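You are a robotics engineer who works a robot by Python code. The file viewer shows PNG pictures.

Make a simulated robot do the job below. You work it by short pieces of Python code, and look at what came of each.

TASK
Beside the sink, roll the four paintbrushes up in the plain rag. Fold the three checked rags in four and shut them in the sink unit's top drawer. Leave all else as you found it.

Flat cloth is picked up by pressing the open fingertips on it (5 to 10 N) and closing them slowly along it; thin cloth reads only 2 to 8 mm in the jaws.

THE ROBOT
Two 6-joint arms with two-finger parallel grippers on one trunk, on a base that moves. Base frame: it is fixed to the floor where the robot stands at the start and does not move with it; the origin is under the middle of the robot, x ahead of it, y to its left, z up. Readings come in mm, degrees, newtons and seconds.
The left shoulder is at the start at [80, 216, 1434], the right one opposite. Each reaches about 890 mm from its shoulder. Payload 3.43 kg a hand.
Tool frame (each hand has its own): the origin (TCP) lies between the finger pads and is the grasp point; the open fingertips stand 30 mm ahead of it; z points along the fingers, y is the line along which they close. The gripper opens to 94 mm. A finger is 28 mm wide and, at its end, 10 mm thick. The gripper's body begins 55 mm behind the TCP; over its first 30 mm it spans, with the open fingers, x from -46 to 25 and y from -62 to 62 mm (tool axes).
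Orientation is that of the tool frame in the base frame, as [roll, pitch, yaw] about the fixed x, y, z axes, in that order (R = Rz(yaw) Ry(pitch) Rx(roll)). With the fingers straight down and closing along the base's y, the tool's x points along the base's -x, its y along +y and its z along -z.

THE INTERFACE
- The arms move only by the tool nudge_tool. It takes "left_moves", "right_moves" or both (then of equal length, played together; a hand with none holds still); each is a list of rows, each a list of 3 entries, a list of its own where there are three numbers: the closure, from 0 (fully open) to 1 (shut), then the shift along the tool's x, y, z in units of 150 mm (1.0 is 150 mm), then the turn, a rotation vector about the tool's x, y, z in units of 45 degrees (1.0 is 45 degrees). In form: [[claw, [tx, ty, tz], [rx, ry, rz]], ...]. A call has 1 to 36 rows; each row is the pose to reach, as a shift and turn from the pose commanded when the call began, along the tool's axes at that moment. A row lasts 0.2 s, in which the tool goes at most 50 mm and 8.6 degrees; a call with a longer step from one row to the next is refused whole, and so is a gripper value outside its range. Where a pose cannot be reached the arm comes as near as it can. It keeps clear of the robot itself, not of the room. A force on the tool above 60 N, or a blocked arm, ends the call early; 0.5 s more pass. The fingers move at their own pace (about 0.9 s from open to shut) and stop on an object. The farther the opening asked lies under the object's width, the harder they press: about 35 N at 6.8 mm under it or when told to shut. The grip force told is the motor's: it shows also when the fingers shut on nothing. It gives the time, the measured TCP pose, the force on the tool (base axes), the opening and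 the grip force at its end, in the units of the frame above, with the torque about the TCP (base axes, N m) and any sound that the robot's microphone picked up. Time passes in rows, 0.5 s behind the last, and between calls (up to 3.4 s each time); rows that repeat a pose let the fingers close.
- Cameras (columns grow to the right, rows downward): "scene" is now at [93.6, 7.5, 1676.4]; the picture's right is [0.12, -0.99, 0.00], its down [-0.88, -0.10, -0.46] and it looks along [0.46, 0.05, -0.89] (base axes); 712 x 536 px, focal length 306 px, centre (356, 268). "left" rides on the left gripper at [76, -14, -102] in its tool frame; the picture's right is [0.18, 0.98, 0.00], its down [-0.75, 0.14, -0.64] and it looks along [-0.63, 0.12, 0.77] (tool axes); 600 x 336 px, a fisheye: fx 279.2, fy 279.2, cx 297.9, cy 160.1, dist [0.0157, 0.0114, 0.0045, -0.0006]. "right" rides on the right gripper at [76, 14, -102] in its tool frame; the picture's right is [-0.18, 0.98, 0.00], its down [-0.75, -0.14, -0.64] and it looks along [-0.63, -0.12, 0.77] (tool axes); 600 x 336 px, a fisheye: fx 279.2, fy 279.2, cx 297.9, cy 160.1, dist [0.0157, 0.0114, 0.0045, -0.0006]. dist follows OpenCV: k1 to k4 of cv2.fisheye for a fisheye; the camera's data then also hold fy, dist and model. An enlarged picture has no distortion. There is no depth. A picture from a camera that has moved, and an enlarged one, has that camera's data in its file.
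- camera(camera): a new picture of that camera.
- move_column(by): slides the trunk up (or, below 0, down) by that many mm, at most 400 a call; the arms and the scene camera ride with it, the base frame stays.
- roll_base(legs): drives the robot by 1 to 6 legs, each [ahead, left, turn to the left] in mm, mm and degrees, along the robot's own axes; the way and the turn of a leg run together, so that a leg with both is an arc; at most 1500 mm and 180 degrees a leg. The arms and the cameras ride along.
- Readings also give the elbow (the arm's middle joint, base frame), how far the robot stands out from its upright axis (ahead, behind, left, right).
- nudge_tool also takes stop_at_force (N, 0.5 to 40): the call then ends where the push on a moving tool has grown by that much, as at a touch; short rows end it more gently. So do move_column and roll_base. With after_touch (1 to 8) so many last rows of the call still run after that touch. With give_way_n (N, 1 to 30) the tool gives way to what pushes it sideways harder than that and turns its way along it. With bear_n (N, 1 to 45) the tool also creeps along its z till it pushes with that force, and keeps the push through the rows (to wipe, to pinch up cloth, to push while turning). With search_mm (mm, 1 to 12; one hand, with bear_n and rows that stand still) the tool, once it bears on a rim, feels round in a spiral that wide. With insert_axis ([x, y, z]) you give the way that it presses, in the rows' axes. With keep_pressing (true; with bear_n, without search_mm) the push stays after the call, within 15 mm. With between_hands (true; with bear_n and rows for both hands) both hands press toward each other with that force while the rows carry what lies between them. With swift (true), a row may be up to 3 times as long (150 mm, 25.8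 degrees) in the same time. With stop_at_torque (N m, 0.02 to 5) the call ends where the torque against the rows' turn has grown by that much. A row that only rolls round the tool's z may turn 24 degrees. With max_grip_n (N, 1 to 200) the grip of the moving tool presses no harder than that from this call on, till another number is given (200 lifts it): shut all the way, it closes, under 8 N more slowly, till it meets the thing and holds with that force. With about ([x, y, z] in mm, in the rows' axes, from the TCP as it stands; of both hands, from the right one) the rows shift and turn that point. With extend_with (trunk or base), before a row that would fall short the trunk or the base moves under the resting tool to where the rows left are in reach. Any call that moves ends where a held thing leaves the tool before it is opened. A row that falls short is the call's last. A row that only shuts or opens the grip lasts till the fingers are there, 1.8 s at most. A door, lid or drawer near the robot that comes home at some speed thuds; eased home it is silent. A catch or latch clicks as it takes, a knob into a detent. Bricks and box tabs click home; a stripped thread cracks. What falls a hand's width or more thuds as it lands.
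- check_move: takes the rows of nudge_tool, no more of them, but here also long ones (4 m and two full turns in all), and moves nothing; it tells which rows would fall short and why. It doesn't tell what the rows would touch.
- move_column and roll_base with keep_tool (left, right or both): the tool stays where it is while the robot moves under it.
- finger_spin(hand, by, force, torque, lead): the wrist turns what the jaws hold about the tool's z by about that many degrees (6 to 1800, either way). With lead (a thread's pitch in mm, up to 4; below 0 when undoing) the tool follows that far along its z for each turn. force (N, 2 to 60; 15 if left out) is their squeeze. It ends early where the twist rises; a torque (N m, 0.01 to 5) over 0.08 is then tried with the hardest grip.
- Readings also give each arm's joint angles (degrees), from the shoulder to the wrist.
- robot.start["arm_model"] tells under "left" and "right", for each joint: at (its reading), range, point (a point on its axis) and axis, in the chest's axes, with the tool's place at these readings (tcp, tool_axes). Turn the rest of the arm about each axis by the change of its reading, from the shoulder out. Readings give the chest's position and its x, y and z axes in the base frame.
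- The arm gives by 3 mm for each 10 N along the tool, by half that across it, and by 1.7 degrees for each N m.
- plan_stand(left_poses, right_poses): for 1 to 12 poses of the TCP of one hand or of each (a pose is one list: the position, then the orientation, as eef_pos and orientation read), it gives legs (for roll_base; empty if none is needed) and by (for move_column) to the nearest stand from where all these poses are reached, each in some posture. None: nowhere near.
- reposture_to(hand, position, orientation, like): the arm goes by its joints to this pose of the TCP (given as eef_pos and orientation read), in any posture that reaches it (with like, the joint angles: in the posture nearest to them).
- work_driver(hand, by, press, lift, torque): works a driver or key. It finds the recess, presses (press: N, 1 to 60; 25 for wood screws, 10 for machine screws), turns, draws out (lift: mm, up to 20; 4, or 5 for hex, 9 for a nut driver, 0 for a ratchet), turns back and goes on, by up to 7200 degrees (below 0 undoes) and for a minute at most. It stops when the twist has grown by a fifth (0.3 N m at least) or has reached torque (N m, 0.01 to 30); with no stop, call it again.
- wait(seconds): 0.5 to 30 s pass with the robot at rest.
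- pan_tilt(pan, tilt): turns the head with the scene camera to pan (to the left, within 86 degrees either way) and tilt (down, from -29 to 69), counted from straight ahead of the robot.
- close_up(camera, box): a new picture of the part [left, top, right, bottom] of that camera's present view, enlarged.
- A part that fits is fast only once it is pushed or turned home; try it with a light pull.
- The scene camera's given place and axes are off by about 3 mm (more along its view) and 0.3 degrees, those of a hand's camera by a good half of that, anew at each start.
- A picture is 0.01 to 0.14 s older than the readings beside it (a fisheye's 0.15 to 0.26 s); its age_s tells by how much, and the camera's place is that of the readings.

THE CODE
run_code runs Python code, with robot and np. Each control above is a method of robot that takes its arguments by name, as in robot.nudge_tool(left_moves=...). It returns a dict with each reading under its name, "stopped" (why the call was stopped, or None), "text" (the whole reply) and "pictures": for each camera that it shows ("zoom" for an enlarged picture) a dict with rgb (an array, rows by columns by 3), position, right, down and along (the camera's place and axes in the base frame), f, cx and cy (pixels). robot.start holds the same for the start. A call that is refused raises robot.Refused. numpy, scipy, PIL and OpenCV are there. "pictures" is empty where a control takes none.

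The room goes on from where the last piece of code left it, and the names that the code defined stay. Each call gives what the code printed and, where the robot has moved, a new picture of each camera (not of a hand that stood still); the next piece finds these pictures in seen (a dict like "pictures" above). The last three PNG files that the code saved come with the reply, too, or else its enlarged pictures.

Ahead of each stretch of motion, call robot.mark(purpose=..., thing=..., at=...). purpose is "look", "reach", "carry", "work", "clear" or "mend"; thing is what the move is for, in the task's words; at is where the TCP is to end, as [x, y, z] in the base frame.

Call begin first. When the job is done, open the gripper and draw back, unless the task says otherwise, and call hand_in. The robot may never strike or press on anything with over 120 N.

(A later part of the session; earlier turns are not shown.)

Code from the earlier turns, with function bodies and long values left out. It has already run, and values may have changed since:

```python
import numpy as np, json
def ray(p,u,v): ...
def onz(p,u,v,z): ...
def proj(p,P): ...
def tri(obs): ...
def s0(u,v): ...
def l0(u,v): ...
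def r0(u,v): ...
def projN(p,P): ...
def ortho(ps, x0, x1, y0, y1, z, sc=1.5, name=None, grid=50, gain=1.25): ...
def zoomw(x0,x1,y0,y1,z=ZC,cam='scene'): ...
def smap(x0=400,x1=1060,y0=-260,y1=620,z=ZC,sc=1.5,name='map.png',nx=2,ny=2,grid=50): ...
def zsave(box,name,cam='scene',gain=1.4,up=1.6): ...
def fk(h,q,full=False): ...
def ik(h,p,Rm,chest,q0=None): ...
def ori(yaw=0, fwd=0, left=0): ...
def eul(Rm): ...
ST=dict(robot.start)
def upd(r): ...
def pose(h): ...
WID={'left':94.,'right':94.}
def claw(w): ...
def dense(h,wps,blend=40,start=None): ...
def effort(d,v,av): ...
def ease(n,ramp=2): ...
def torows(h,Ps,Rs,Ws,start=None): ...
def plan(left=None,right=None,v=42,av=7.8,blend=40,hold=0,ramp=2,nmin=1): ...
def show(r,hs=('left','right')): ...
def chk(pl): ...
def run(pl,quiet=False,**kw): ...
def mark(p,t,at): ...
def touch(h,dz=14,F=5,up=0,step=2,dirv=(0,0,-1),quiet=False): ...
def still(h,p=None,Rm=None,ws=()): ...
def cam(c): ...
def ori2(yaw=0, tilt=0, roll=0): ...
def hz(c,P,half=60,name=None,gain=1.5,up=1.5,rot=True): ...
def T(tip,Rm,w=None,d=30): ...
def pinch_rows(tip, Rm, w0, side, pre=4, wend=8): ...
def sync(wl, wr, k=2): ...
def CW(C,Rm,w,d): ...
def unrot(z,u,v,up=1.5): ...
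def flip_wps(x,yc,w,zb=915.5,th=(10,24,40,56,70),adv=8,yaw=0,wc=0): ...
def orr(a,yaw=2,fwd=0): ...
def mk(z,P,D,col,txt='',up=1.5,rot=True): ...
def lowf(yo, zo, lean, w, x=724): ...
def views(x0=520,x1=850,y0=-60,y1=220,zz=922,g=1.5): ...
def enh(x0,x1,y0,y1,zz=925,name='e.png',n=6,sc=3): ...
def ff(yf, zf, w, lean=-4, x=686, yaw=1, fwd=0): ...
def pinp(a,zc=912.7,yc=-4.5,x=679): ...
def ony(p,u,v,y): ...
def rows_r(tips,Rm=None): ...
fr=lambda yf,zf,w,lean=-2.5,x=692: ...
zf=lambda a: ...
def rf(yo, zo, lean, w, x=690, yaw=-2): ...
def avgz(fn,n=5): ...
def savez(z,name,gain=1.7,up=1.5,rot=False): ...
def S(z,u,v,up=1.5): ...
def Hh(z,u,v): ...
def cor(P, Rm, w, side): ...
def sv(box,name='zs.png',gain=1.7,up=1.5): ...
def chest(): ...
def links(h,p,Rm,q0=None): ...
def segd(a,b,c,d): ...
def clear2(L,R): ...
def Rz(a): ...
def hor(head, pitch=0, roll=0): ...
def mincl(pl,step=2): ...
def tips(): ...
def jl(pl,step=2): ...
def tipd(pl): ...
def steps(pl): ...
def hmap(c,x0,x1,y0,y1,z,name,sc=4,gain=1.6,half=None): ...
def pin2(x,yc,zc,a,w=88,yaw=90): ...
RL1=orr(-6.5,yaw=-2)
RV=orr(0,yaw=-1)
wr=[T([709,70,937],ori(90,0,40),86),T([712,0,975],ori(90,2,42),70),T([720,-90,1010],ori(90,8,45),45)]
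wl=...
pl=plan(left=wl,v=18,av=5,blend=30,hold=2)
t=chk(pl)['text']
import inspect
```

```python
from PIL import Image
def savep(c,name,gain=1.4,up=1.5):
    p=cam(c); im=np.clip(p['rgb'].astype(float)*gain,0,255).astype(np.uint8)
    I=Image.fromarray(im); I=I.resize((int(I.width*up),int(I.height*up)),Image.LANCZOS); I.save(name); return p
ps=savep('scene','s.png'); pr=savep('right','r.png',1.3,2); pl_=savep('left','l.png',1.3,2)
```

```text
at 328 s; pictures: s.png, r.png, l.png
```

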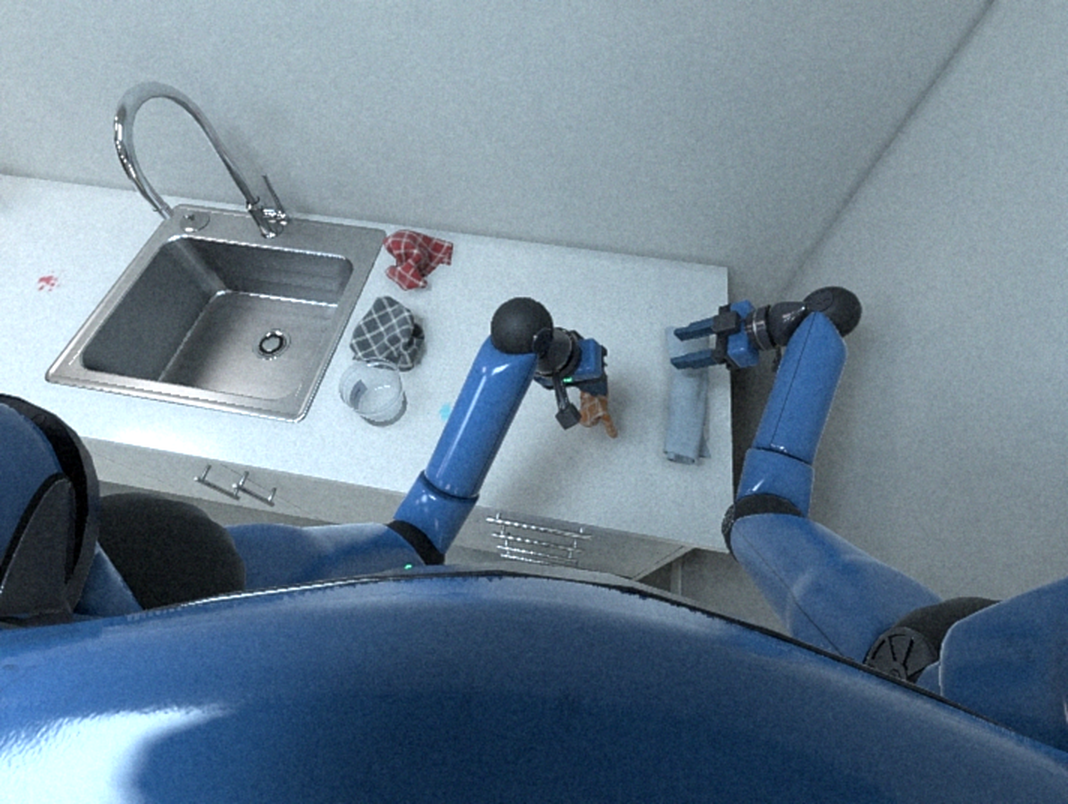

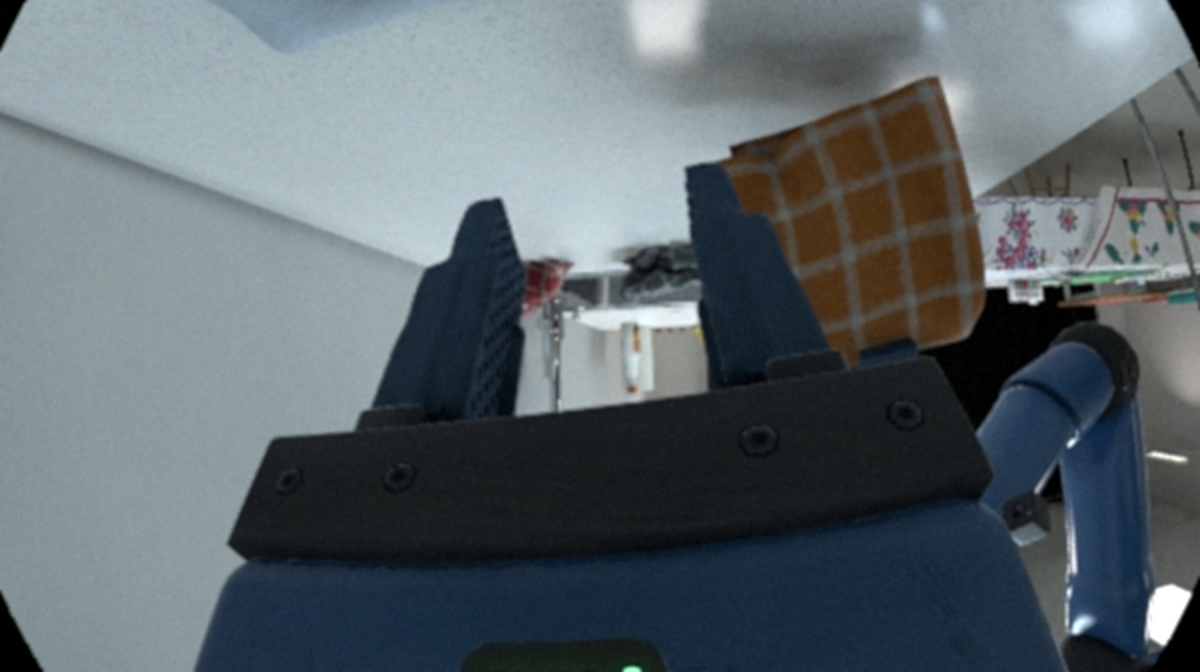

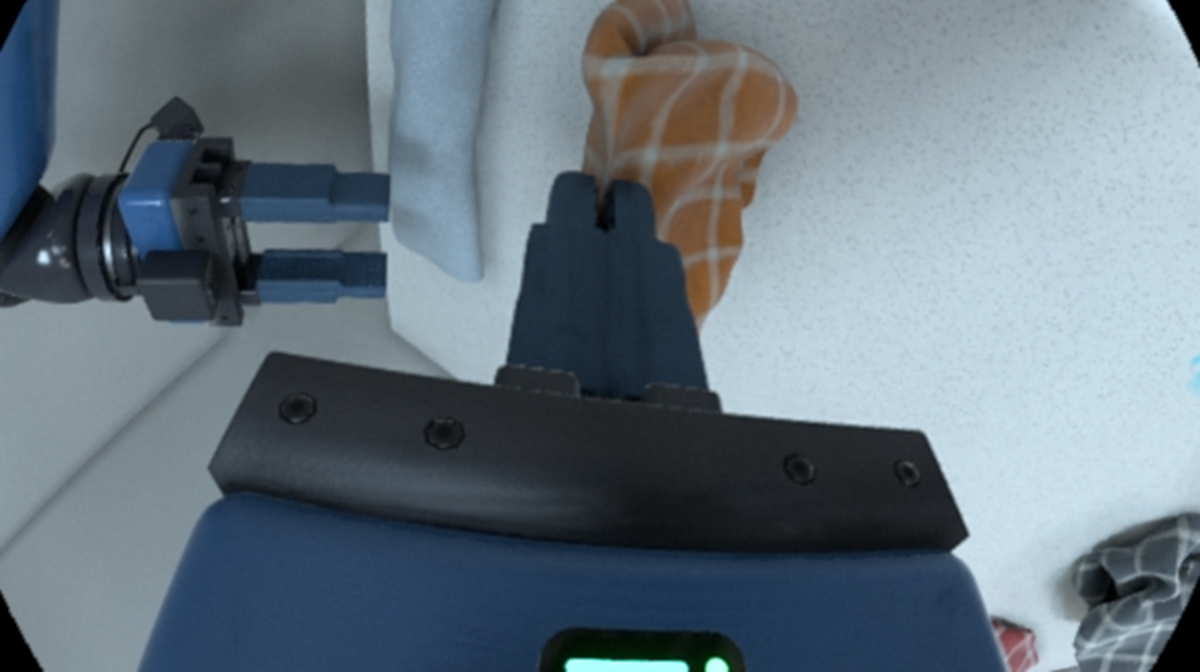

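```python
zs=sv([500,700,-60,140,910,1070],'zs.png')
zr=hz('right',[600,30,990],110,'zr.png')
zl=hz('left',[590,30,1010],110,'zl.png')
print(pose('left'),pose('right'))
```

```text
(array([ 603.9,   56.7, 1066.8]), array([[-1. ,  0. ,  0.2],
       [-0.1,  0.9, -0.5],
       [-0.2, -0.5, -0.8]])) (array([ 716.8, -110.6, 1029.8]), array([[-0. , -1. ,  0.1],
       [-0.7,  0.1,  0.7],
       [-0.7, -0.1, -0.7]]))
at 328 s; pictures: zs.png, zr.png, zl.png
```

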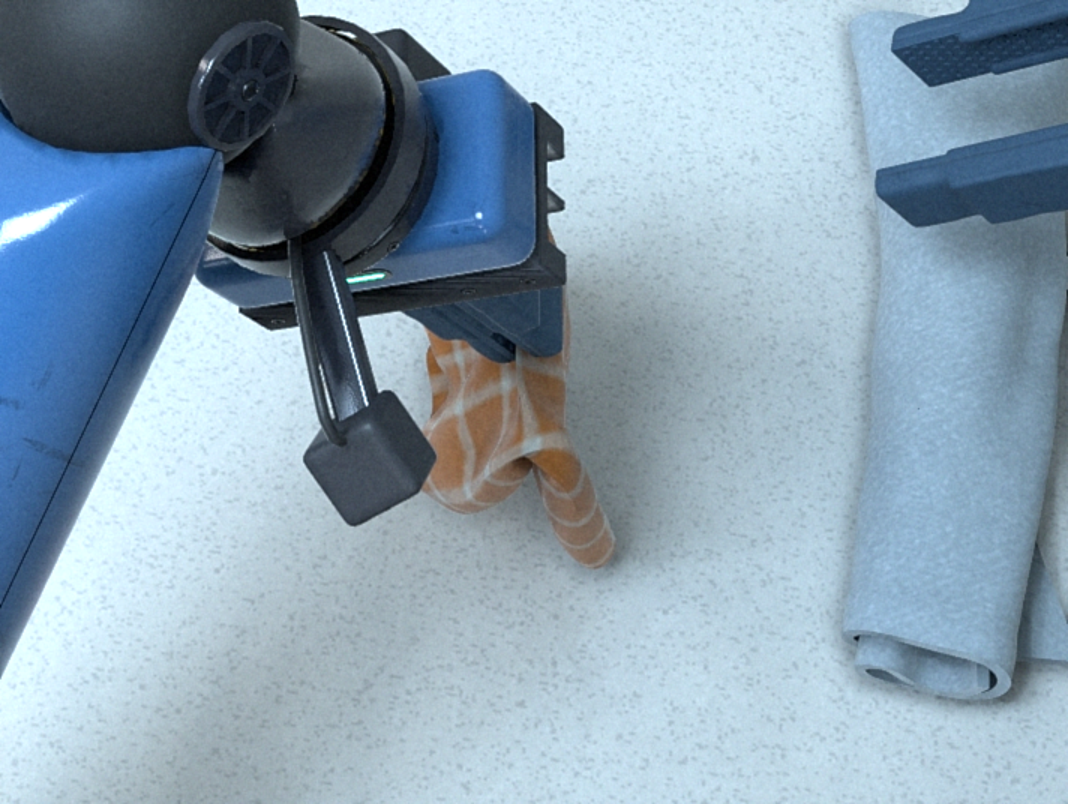

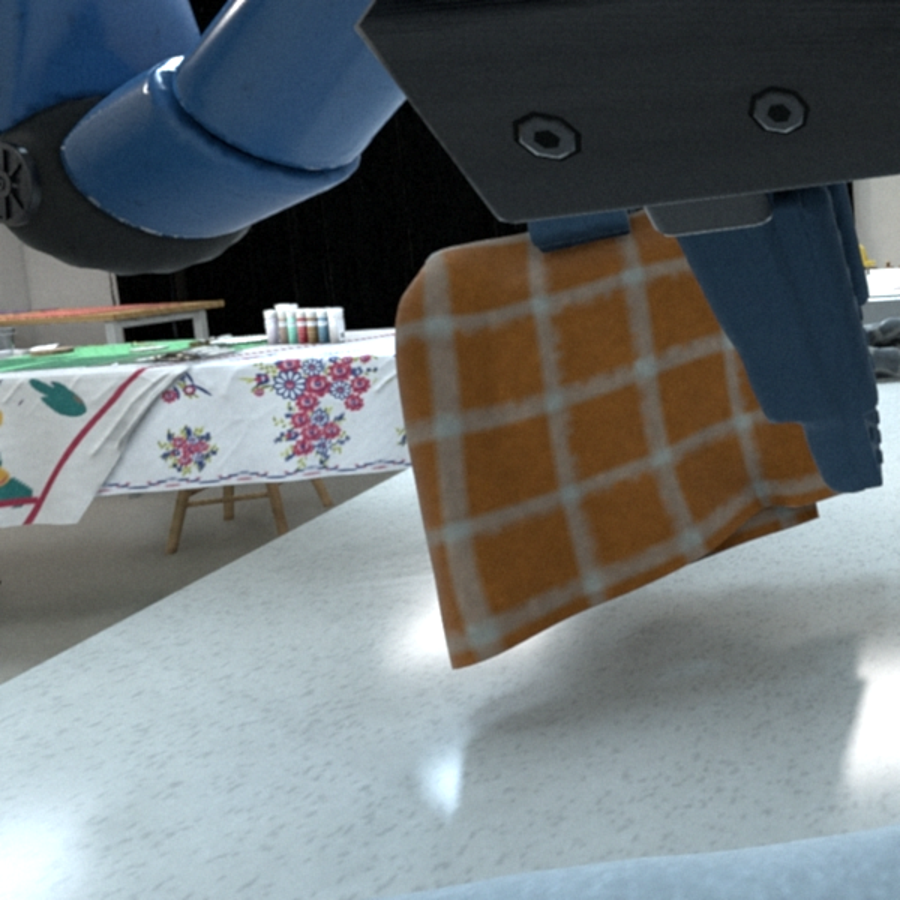

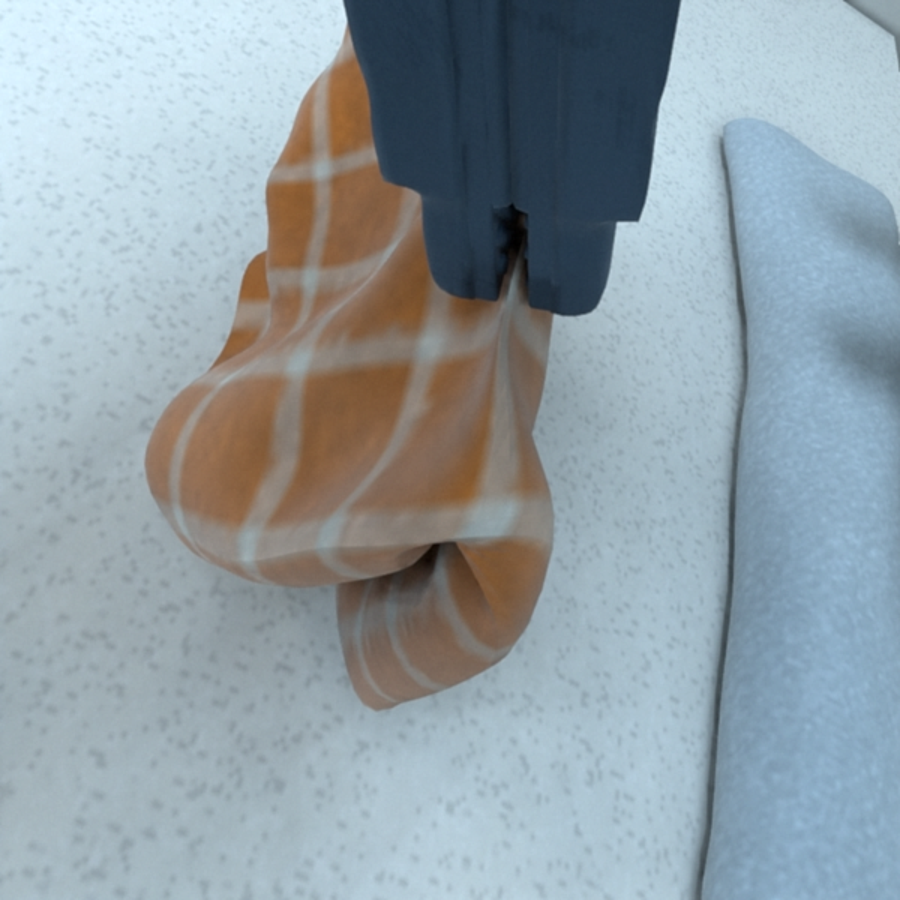

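```python
wl=[T((530,-15,1046),orr(-25,yaw=0,fwd=6),0),
    T((508,-50,1036),orr(-22,yaw=1,fwd=0),0),
    T((506,-15,1003),orr(-30,yaw=1,fwd=0),0),
    T((506,30,962),orr(-40,yaw=1,fwd=0),0),
    T((506,62,936),orr(-45,yaw=1,fwd=0),0),
    T((506,78,927),orr(-45,yaw=1,fwd=0),0)]
pl=plan(left=wl,v=20,blend=20,hold=1)
print(len(pl['left'][0]),chk(pl)['text']); print(steps(pl)); print(mincl(pl))
print(tipd(pl))
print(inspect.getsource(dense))
```

```text
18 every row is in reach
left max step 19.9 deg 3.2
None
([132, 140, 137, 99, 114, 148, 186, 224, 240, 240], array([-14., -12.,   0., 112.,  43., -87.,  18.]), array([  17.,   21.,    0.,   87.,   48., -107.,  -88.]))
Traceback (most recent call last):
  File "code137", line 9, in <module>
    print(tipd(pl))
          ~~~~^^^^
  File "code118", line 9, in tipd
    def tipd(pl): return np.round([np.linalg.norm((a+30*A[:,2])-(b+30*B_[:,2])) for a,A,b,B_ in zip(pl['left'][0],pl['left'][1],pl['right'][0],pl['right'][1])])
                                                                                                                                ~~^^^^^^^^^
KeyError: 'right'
at 328 s; pictures: scene
```

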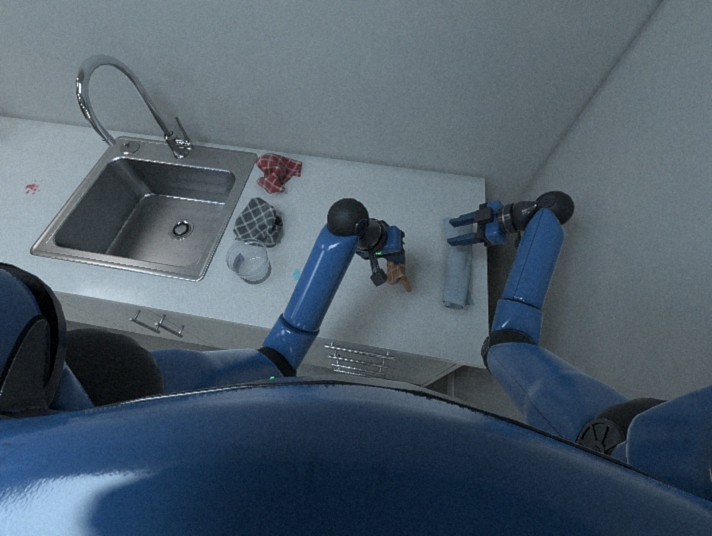

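```python
mark('carry','checked rag (orange), folded in four',wl[-1][0])
r=run(pl)
zs=sv([430,620,-90,130,910,950],'zs.png')
zr=hz('right',[510,20,920],110,'zr.png')
zl=hz('left',[506,30,915],110,'zl.png')
```

```text
left: p=[505.5  98.3 948.1] z_axis=[  2. -71. -71.] y_axis=[ -1.  71. -71.] F=[-1.2, 0.0, 0.8] w=2.9 g=21.2 q=[-15. -12.   0. 112.  43. -86.  19.]
  > left joints allow a turn about the tool's z of: [190.0, -150.0]
at 331 s; pictures: scene, left, zs.png, zr.png, zl.png
```

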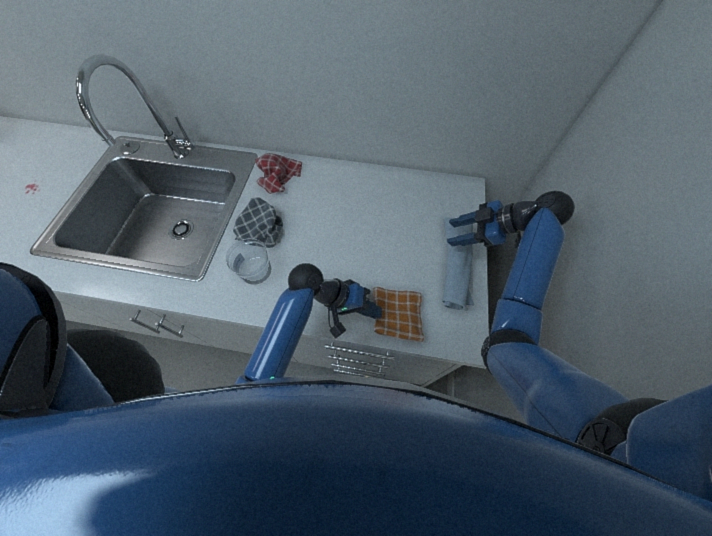

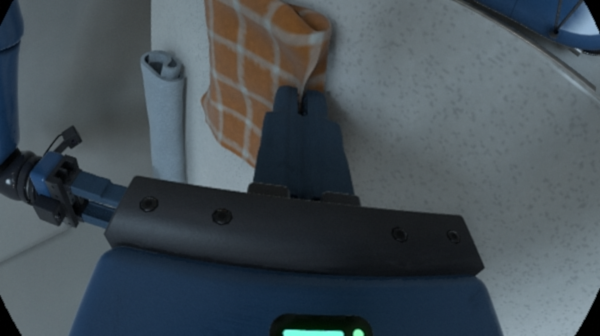

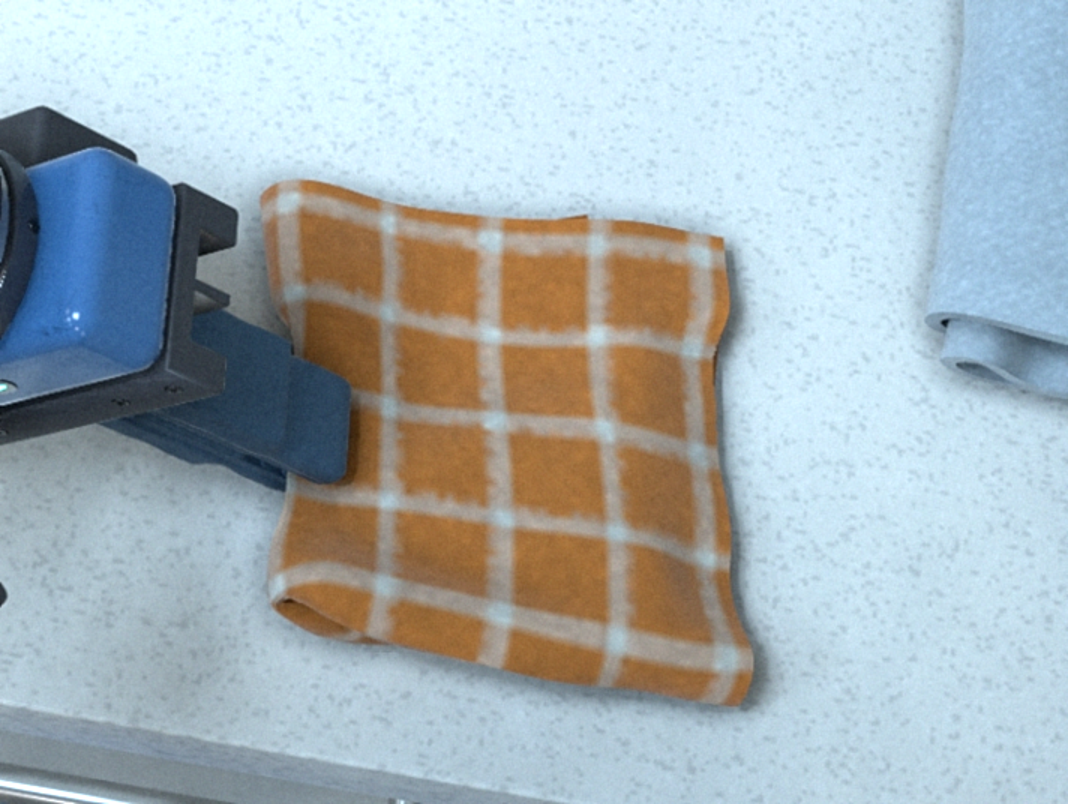

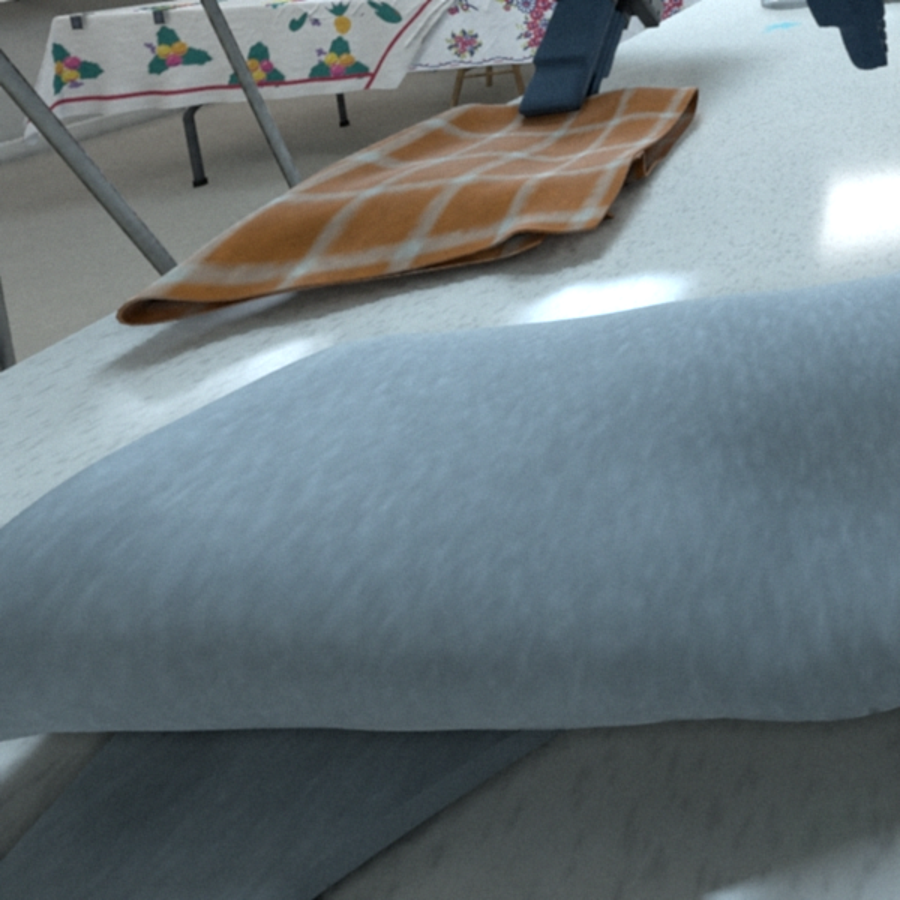

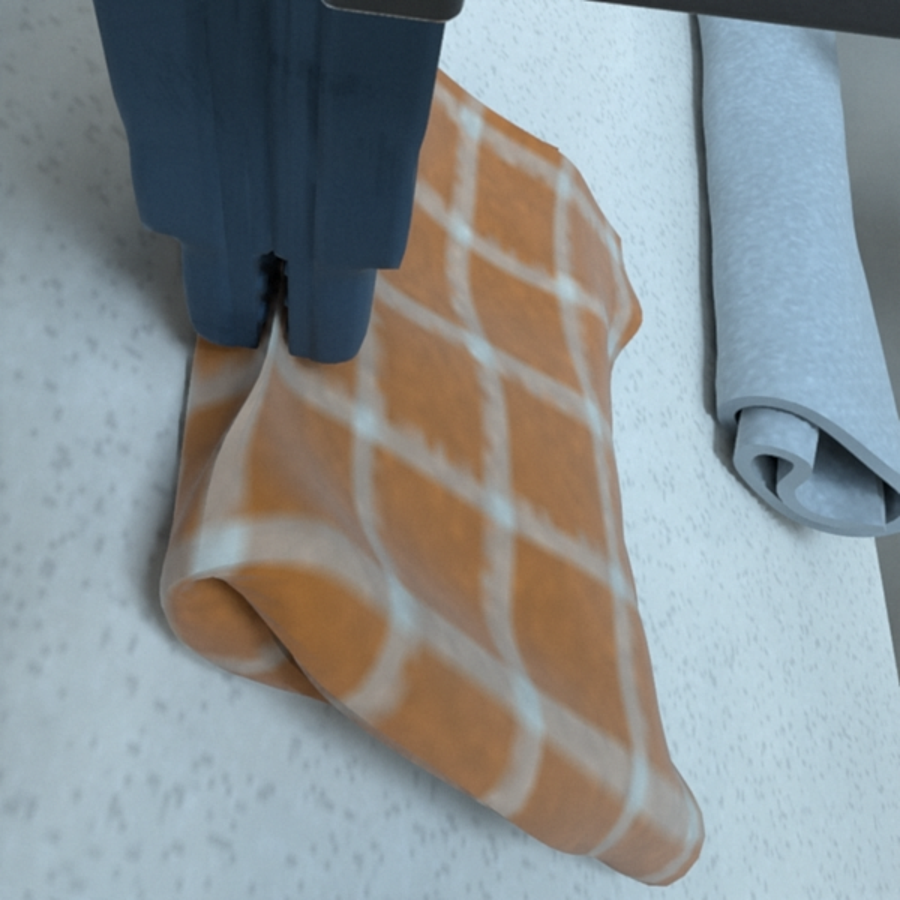

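```python
zr=hz('right',[560,0,915],55,'zr.png',gain=2.0)
zr2=hz('right',[490,-40,915],55,'zr2.png',gain=2.0)
z=zoomw(430,610,-80,120,918)
ortho([z],420,620,-90,130,918,sc=4.5,name='o.png',grid=20,gain=1.6)
```

```text
at 331 s; pictures: zr.png, zr2.png, o.png
```

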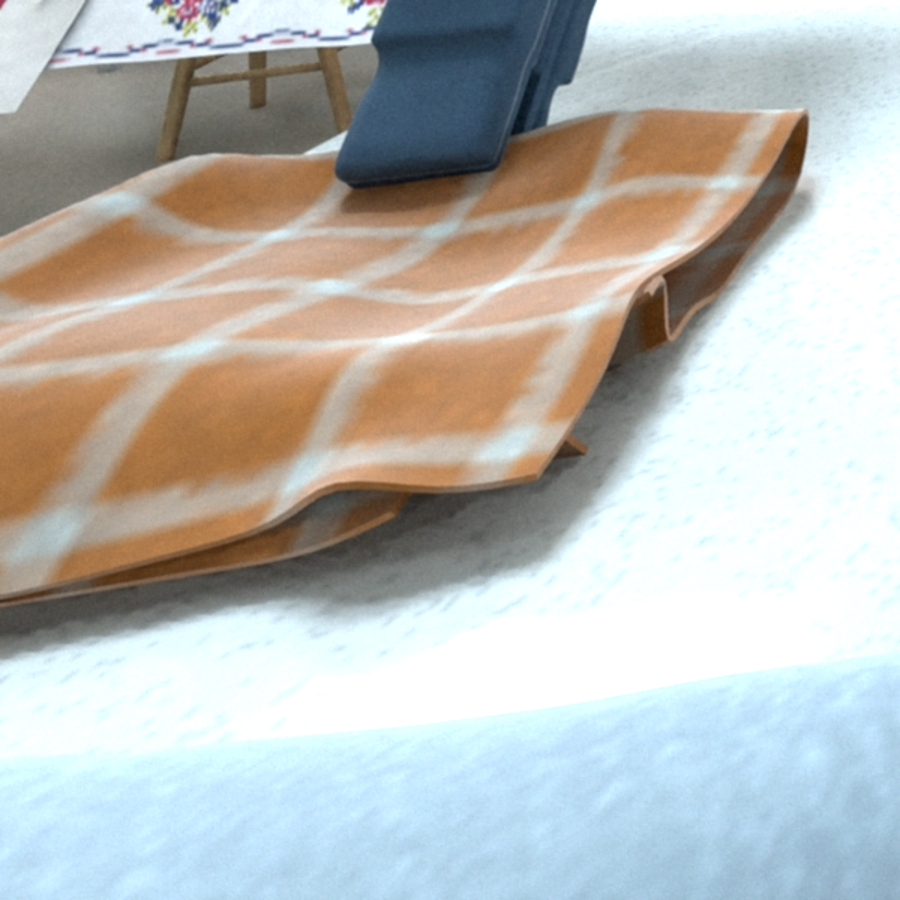

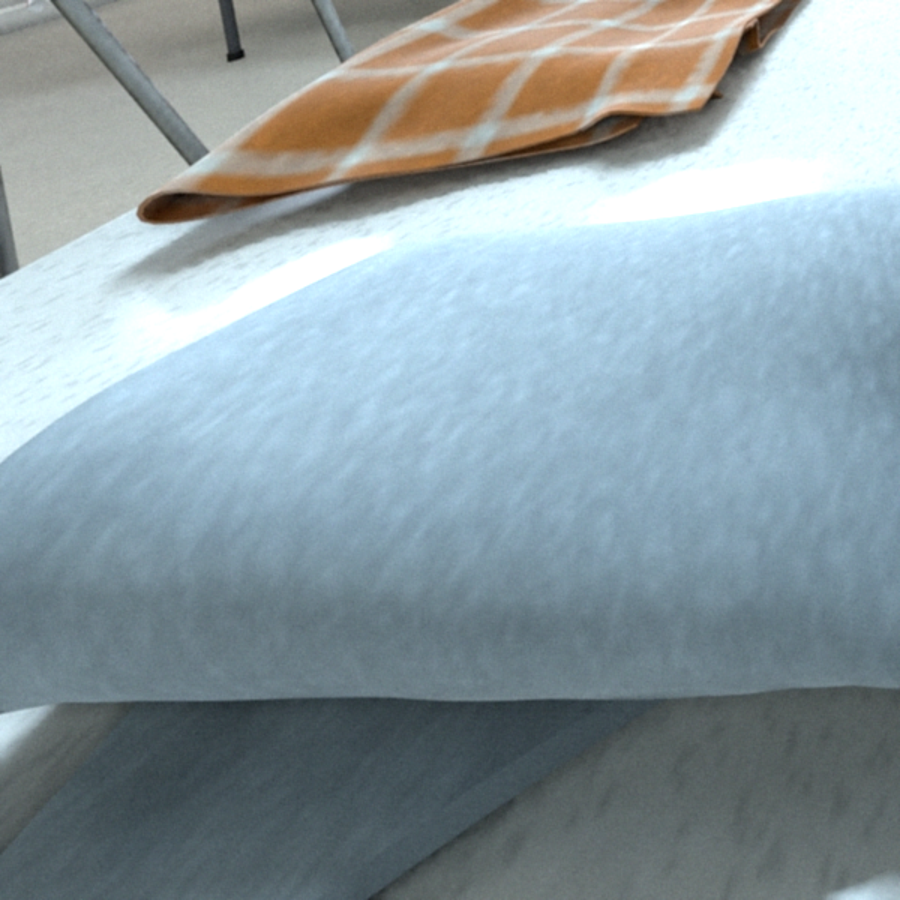

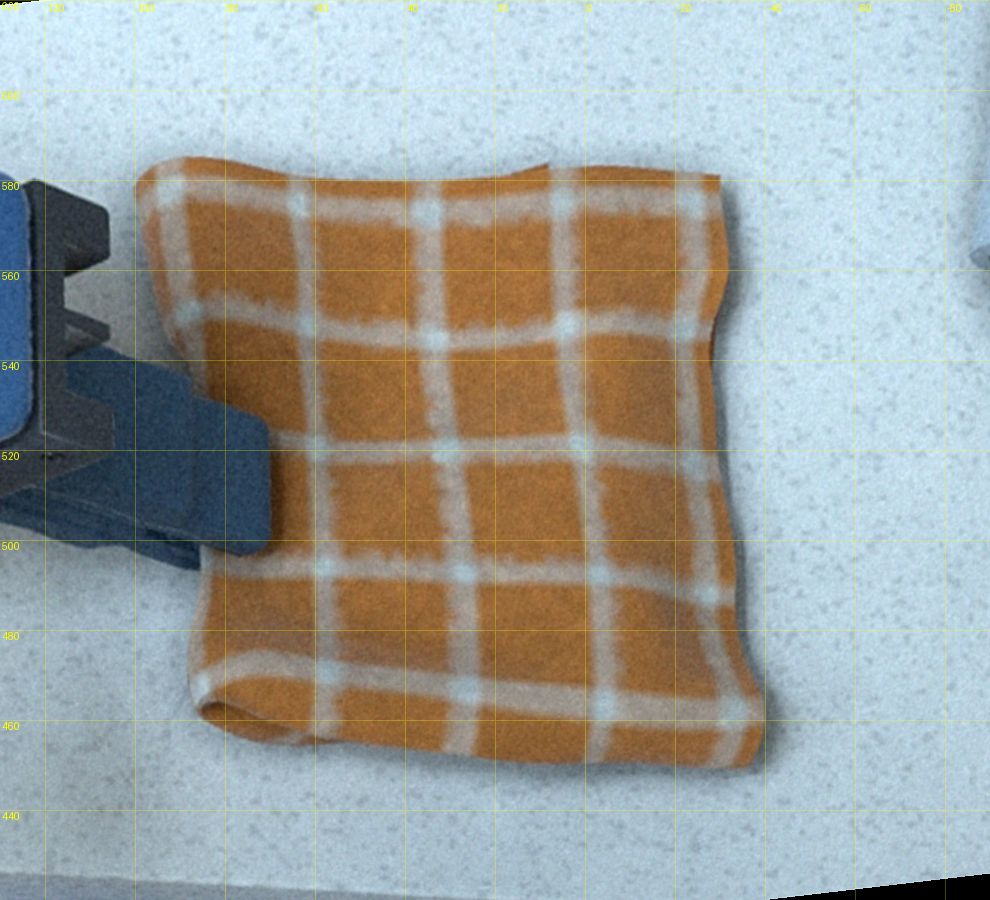

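```python
zg=avgz(lambda: zoomw(650,880,360,570,935),5)
savez(zg,'zg.png',gain=2.0)
zd=avgz(lambda: zoomw(850,1070,350,570,935),5)
savez(zd,'zd.png',gain=2.0)
```

```text
at 331 s; pictures: zg.png, zd.png
```

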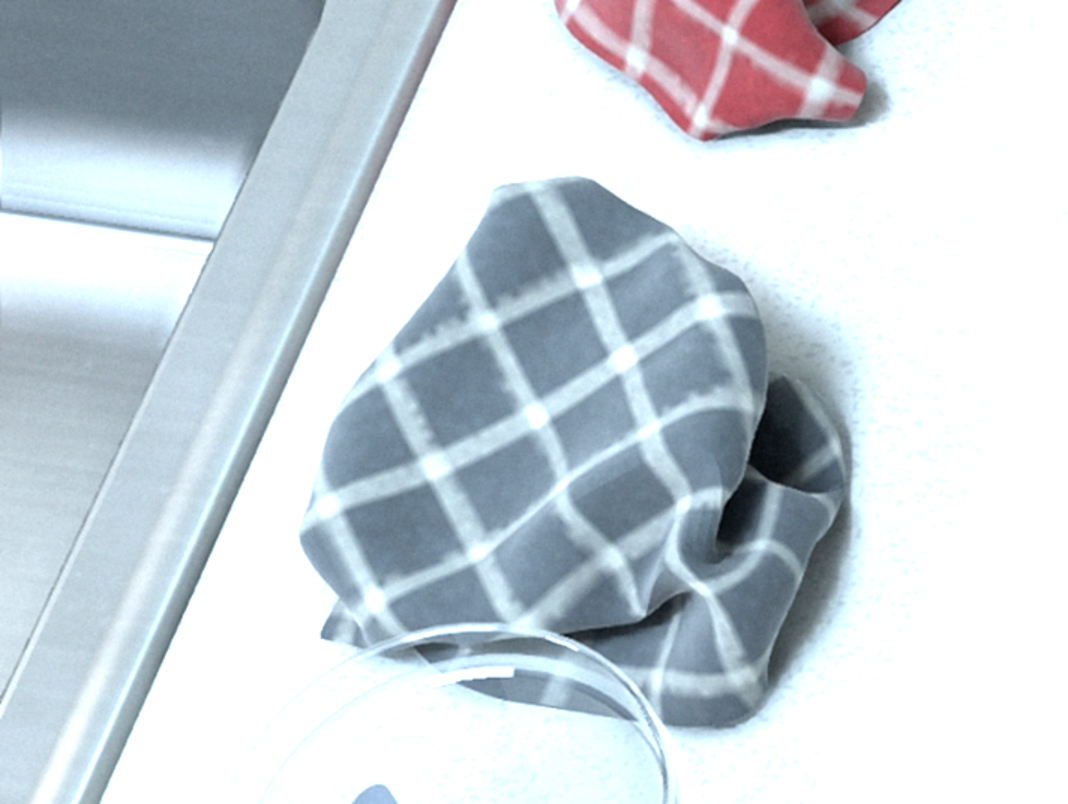

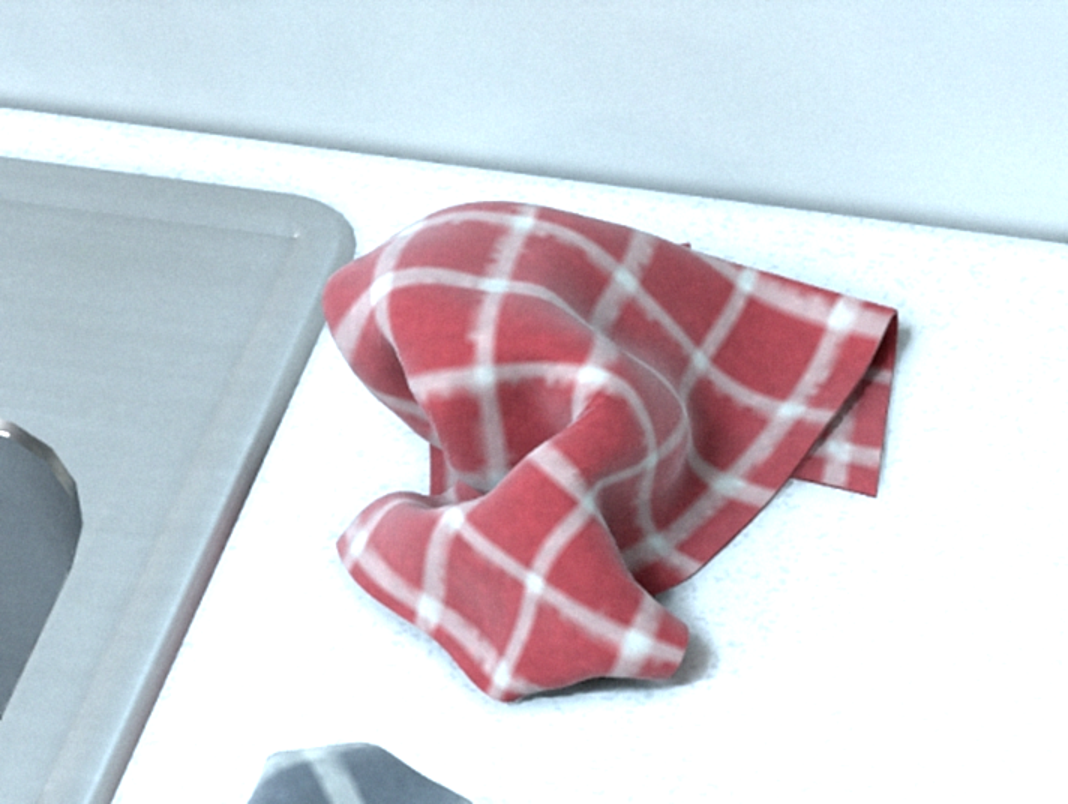

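```python
p,Rm=pose('left'); tp=p+30*Rm[:,2]
# open in place (fingers have to leave the cloth), then draw back along the fingers
Ps=[p+np.array([0,1,2.]),p+np.array([0,2,4.]),p+np.array([0,3,5.]),p+np.array([0,4,6.])]
pl0={'left':(Ps,[Rm]*4,[18.,18.,18.,18.])}
mark('clear','checked rag (orange)',Ps[-1])
r=run(pl0)
wl=[T(tp+np.array([0,30,34]),Rm,20),T((560,200,1040),orr(-25,yaw=0,fwd=5),40),T((680,380,1085),ori(0,5,0),55),T((745,440,1080),ori(0,5,0),55)]
pl=plan(left=wl,v=42,blend=40,hold=1)
print(len(pl['left'][0]),chk(pl)['text']); steps(pl); print(jl(pl))
```

```text
left: p=[506.  102.6 954. ] z_axis=[  1. -71. -71.] y_axis=[ -1.  71. -71.] F=[-2.4, -1.3, 0.3] w=18.1 g=0.0 q=[-14. -12.   0. 113.  43. -88.  19.]
  > left joints allow a turn about the tool's z of: [190.0, -150.0]
14 left hand would fall short: row 5, 6, 7, 8, 9, 10, 11, 12, 13, 14 (row 5: joint 5 at its end (1 is at the shoulder); short by 30.0 mm and 5.0 degrees; the last pose is in reach with the trunk moved by 50.0 mm; with extend_with the robot looks for a place from which the rows are in reach)
left max step 40.8 deg 6.4
left [(115, 43, -90, 18, 0), (124, 37, -105, 21, 0), (129, 27, -114, 19, 16), (126, 18, -114, 8, 42), (119, 7, -114, -2, 52), (106, 1, -114, -10, 42), (93, 1, -114, -13, 26), (93, 1, -114, -13, 26)]
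None
at 333 s; pictures: scene, left
```

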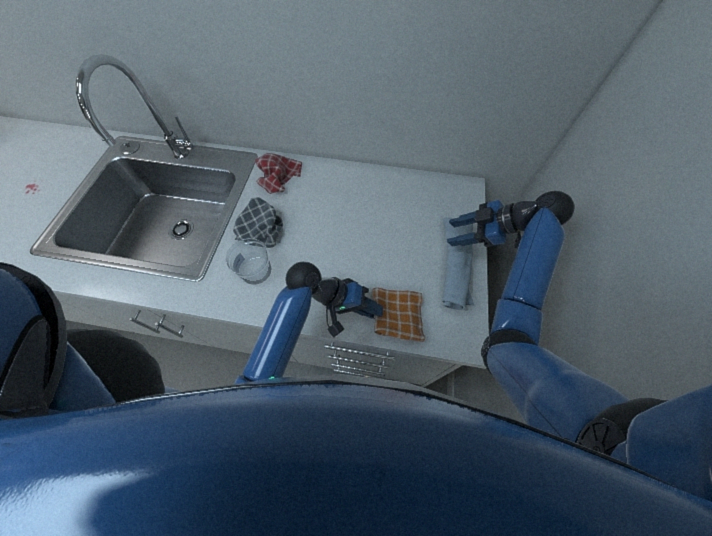

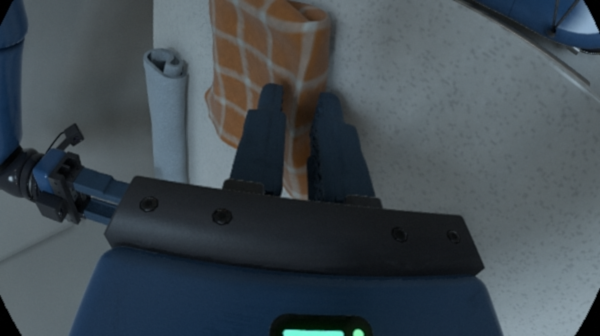

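```python
wl=[T(tp+np.array([2,32,38]),Rm,20),T((565,195,1025),orr(-32,yaw=0,fwd=18),40),T((645,330,1060),orr(-12,yaw=0,fwd=22),55),T((692,425,1060),ori(0,20,0),55)]
pl=plan(left=wl,v=42,blend=40,hold=1)
t=chk(pl)['text']; print(len(pl['left'][0]),t); steps(pl); print(jl(pl))
if 'every row' in t:
    mark('reach','checked rag (grey)',wl[-1][0])
    r=run(pl)
    zl=avgz(lambda:hz('left',[755,460,935],125,'zl.png'),4); savez(zl,'zl.png',gain=2.0,rot=True)
    zs=sv([430,620,-90,130,910,950],'zs.png')
```

```text
13 every row is in reach
left max step 39.5 deg 7.3
left [(115, 43, -90, 18, 0), (125, 39, -98, 18, 0), (132, 30, -101, 16, 0), (130, 23, -110, 8, 0), (125, 14, -113, -1, 0), (117, 7, -113, -11, 0), (115, 5, -112, -12, 0), (115, 5, -112, -12, 0)]
None
 left: p=[ 682.8  424.9 1087.6] z_axis=[ 34.  -0. -94.] y_axis=[  1. 100.  -0.] F=[0.0, -0.8, 1.6] w=55.0 g=0.1 q=[  16.   16.    0.  116.    6. -113.  -13.]
  > left joints allow a turn about the tool's z of: [160.0, -180.0]
at 335 s; pictures: scene, left, zl.png, zs.png
```

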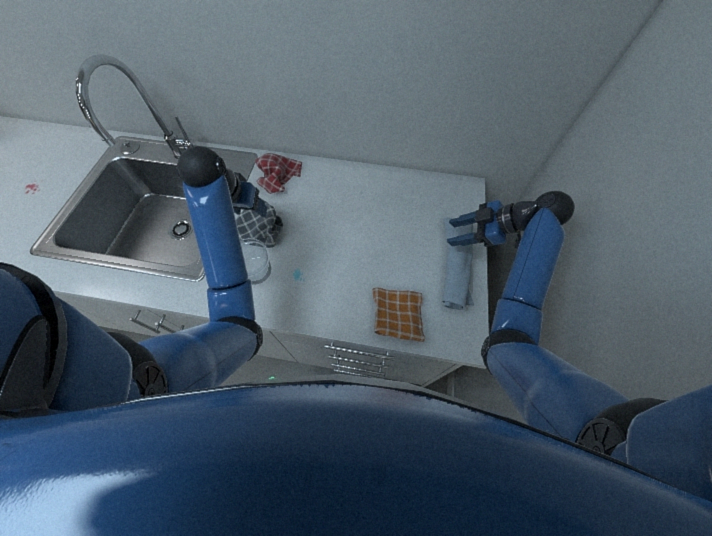

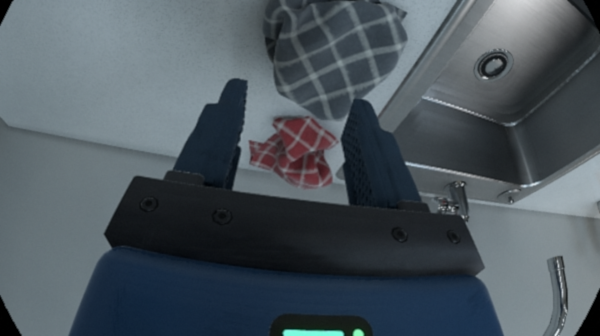

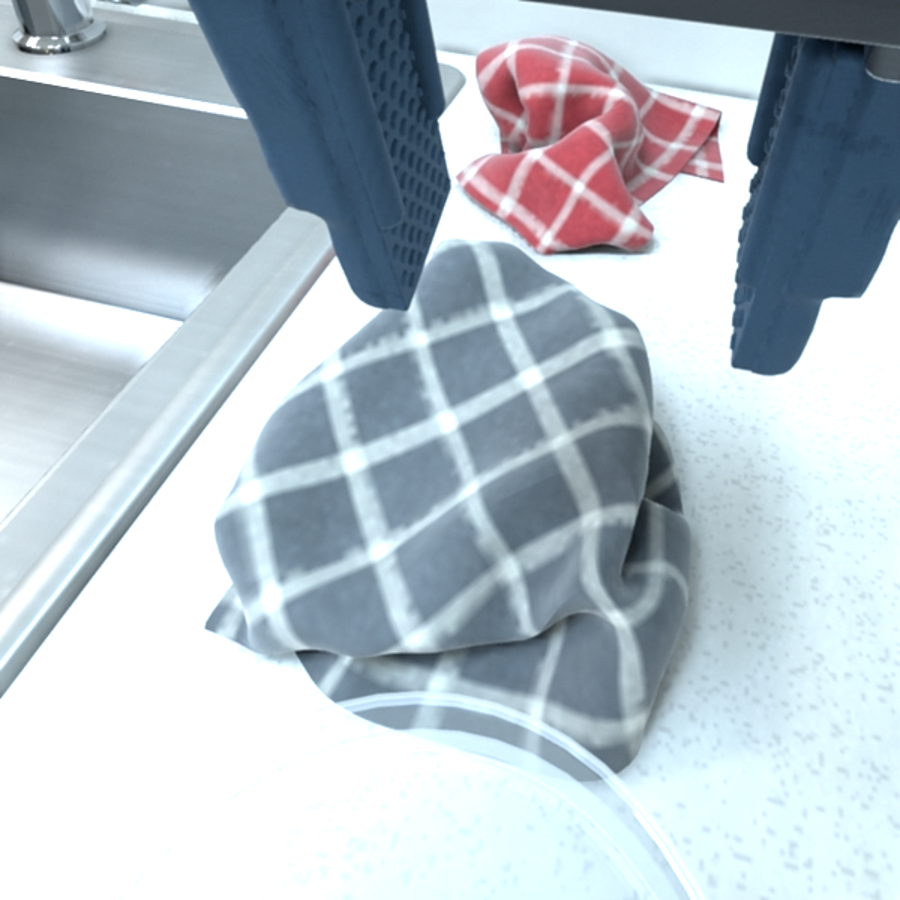

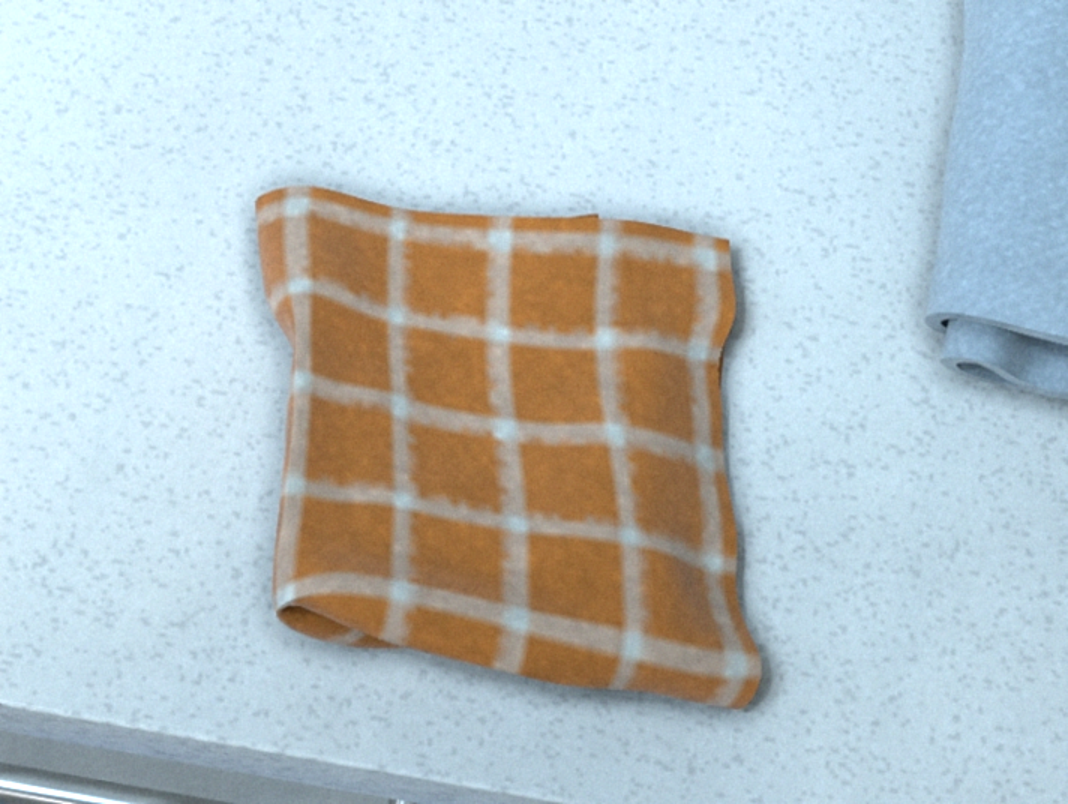

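```python
for a,b in [((328,507),(252,490)),((374,602),(272,605)),((432,463),(353,462)),((538,412),(447,420)),((624,356),(532,378)),((588,277),(502,312)),((487,320),(420,338)),((478,552),(380,550)),((614,555),(513,571)),((705,305),(612,338)),((321,637),(205,627)),((700,590),(620,618)),((750,690),(635,725)),((642,615),(530,638)),((538,186),(482,247)),((388,368),(332,370)),((650,428),(562,441)),((685,503),(592,518)),((513,615),(410,638))]:
    X,e=tri([S(zg,*a),Hh(zl,*b)]); print('grey',a,X.round(0),e)
for a,b in [((535,583),(580,186)),((452,517),(540,153)),((428,610),(507,208)),((503,677),(546,243)),((635,643),(627,232)),((592,377),(613,95)),((487,377),(562,95)),((877,496),(723,182)),((895,312),(719,113)),((355,548),(468,177))]:
    X,e=tri([S(zd,*a),Hh(zl,*b)]); print('red',a,X.round(0),e)
zl_g=zl
z2=avgz(lambda:hz('left',[700,420,925],60,'zl2.png'),4); savez(z2,'zl2.png',gain=2.4,rot=True)
z3=avgz(lambda:hz('left',[700,500,925],60,'zl3.png'),4); savez(z3,'zl3.png',gain=2.4,rot=True)
z4=avgz(lambda:hz('left',[950,450,930],52,'zl4.png'),4); savez(z4,'zl4.png',gain=2.0,rot=True)
```

```text
grey (328, 507) [716. 518. 936.] [1.1, 1.1]
grey (374, 602) [679. 490. 950.] [1.4, 1.4]
grey (432, 463) [734. 494. 934.] [1.9, 1.9]
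grey (538, 412) [756. 471. 932.] [1.2, 1.2]
grey (624, 356) [766. 445. 948.] [1.3, 1.3]
grey (588, 277) [791. 462. 949.] [0.5, 0.5]
grey (487, 320) [777. 487. 944.] [0.6, 0.6]
grey (478, 552) [708. 475. 932.] [1.3, 1.3]
grey (614, 555) [708. 436. 937.] [1.8, 1.8]
grey (705, 305) [774. 421. 963.] [1.1, 1.1]
grey (321, 637) [680. 512. 928.] [1.1, 1.1]
grey (700, 590) [694. 406. 949.] [0.8, 0.8]
grey (750, 690) [685. 398. 916.] [0.1, 0.1]
grey (642, 615) [696. 429. 927.] [1.6, 1.6]
grey (538, 186) [807. 474. 965.] [1.8, 1.8]
grey (388, 368) [766. 516. 933.] [0.6, 0.6]
grey (650, 428) [740. 430. 952.] [1.2, 1.2]
grey (685, 503) [721. 417. 947.] [1.2, 1.2]
grey (513, 615) [683. 456. 942.] [2.0, 2.0]
red (535, 583) [891. 449. 938.] [0.2, 0.2]
red (452, 517) [903. 472. 946.] [0.9, 0.9]
red (428, 610) [901. 486. 912.] [0.9, 0.9]
red (503, 677) [884. 463. 908.] [1.0, 1.0]
red (635, 643) [889. 425. 919.] [1.8, 1.8]
red (592, 377) [943. 442. 960.] [0.4, 0.4]
red (487, 377) [941. 468. 958.] [0.9, 0.9]
red (877, 496) [960. 379. 906.] [0.1, 0.1]
red (895, 312) [1018.  383.  917.] [0.0, 0.0]
red (355, 548) [919. 512. 913.] [0.2, 0.2]
at 335 s; pictures: zl2.png, zl3.png, zl4.png
```

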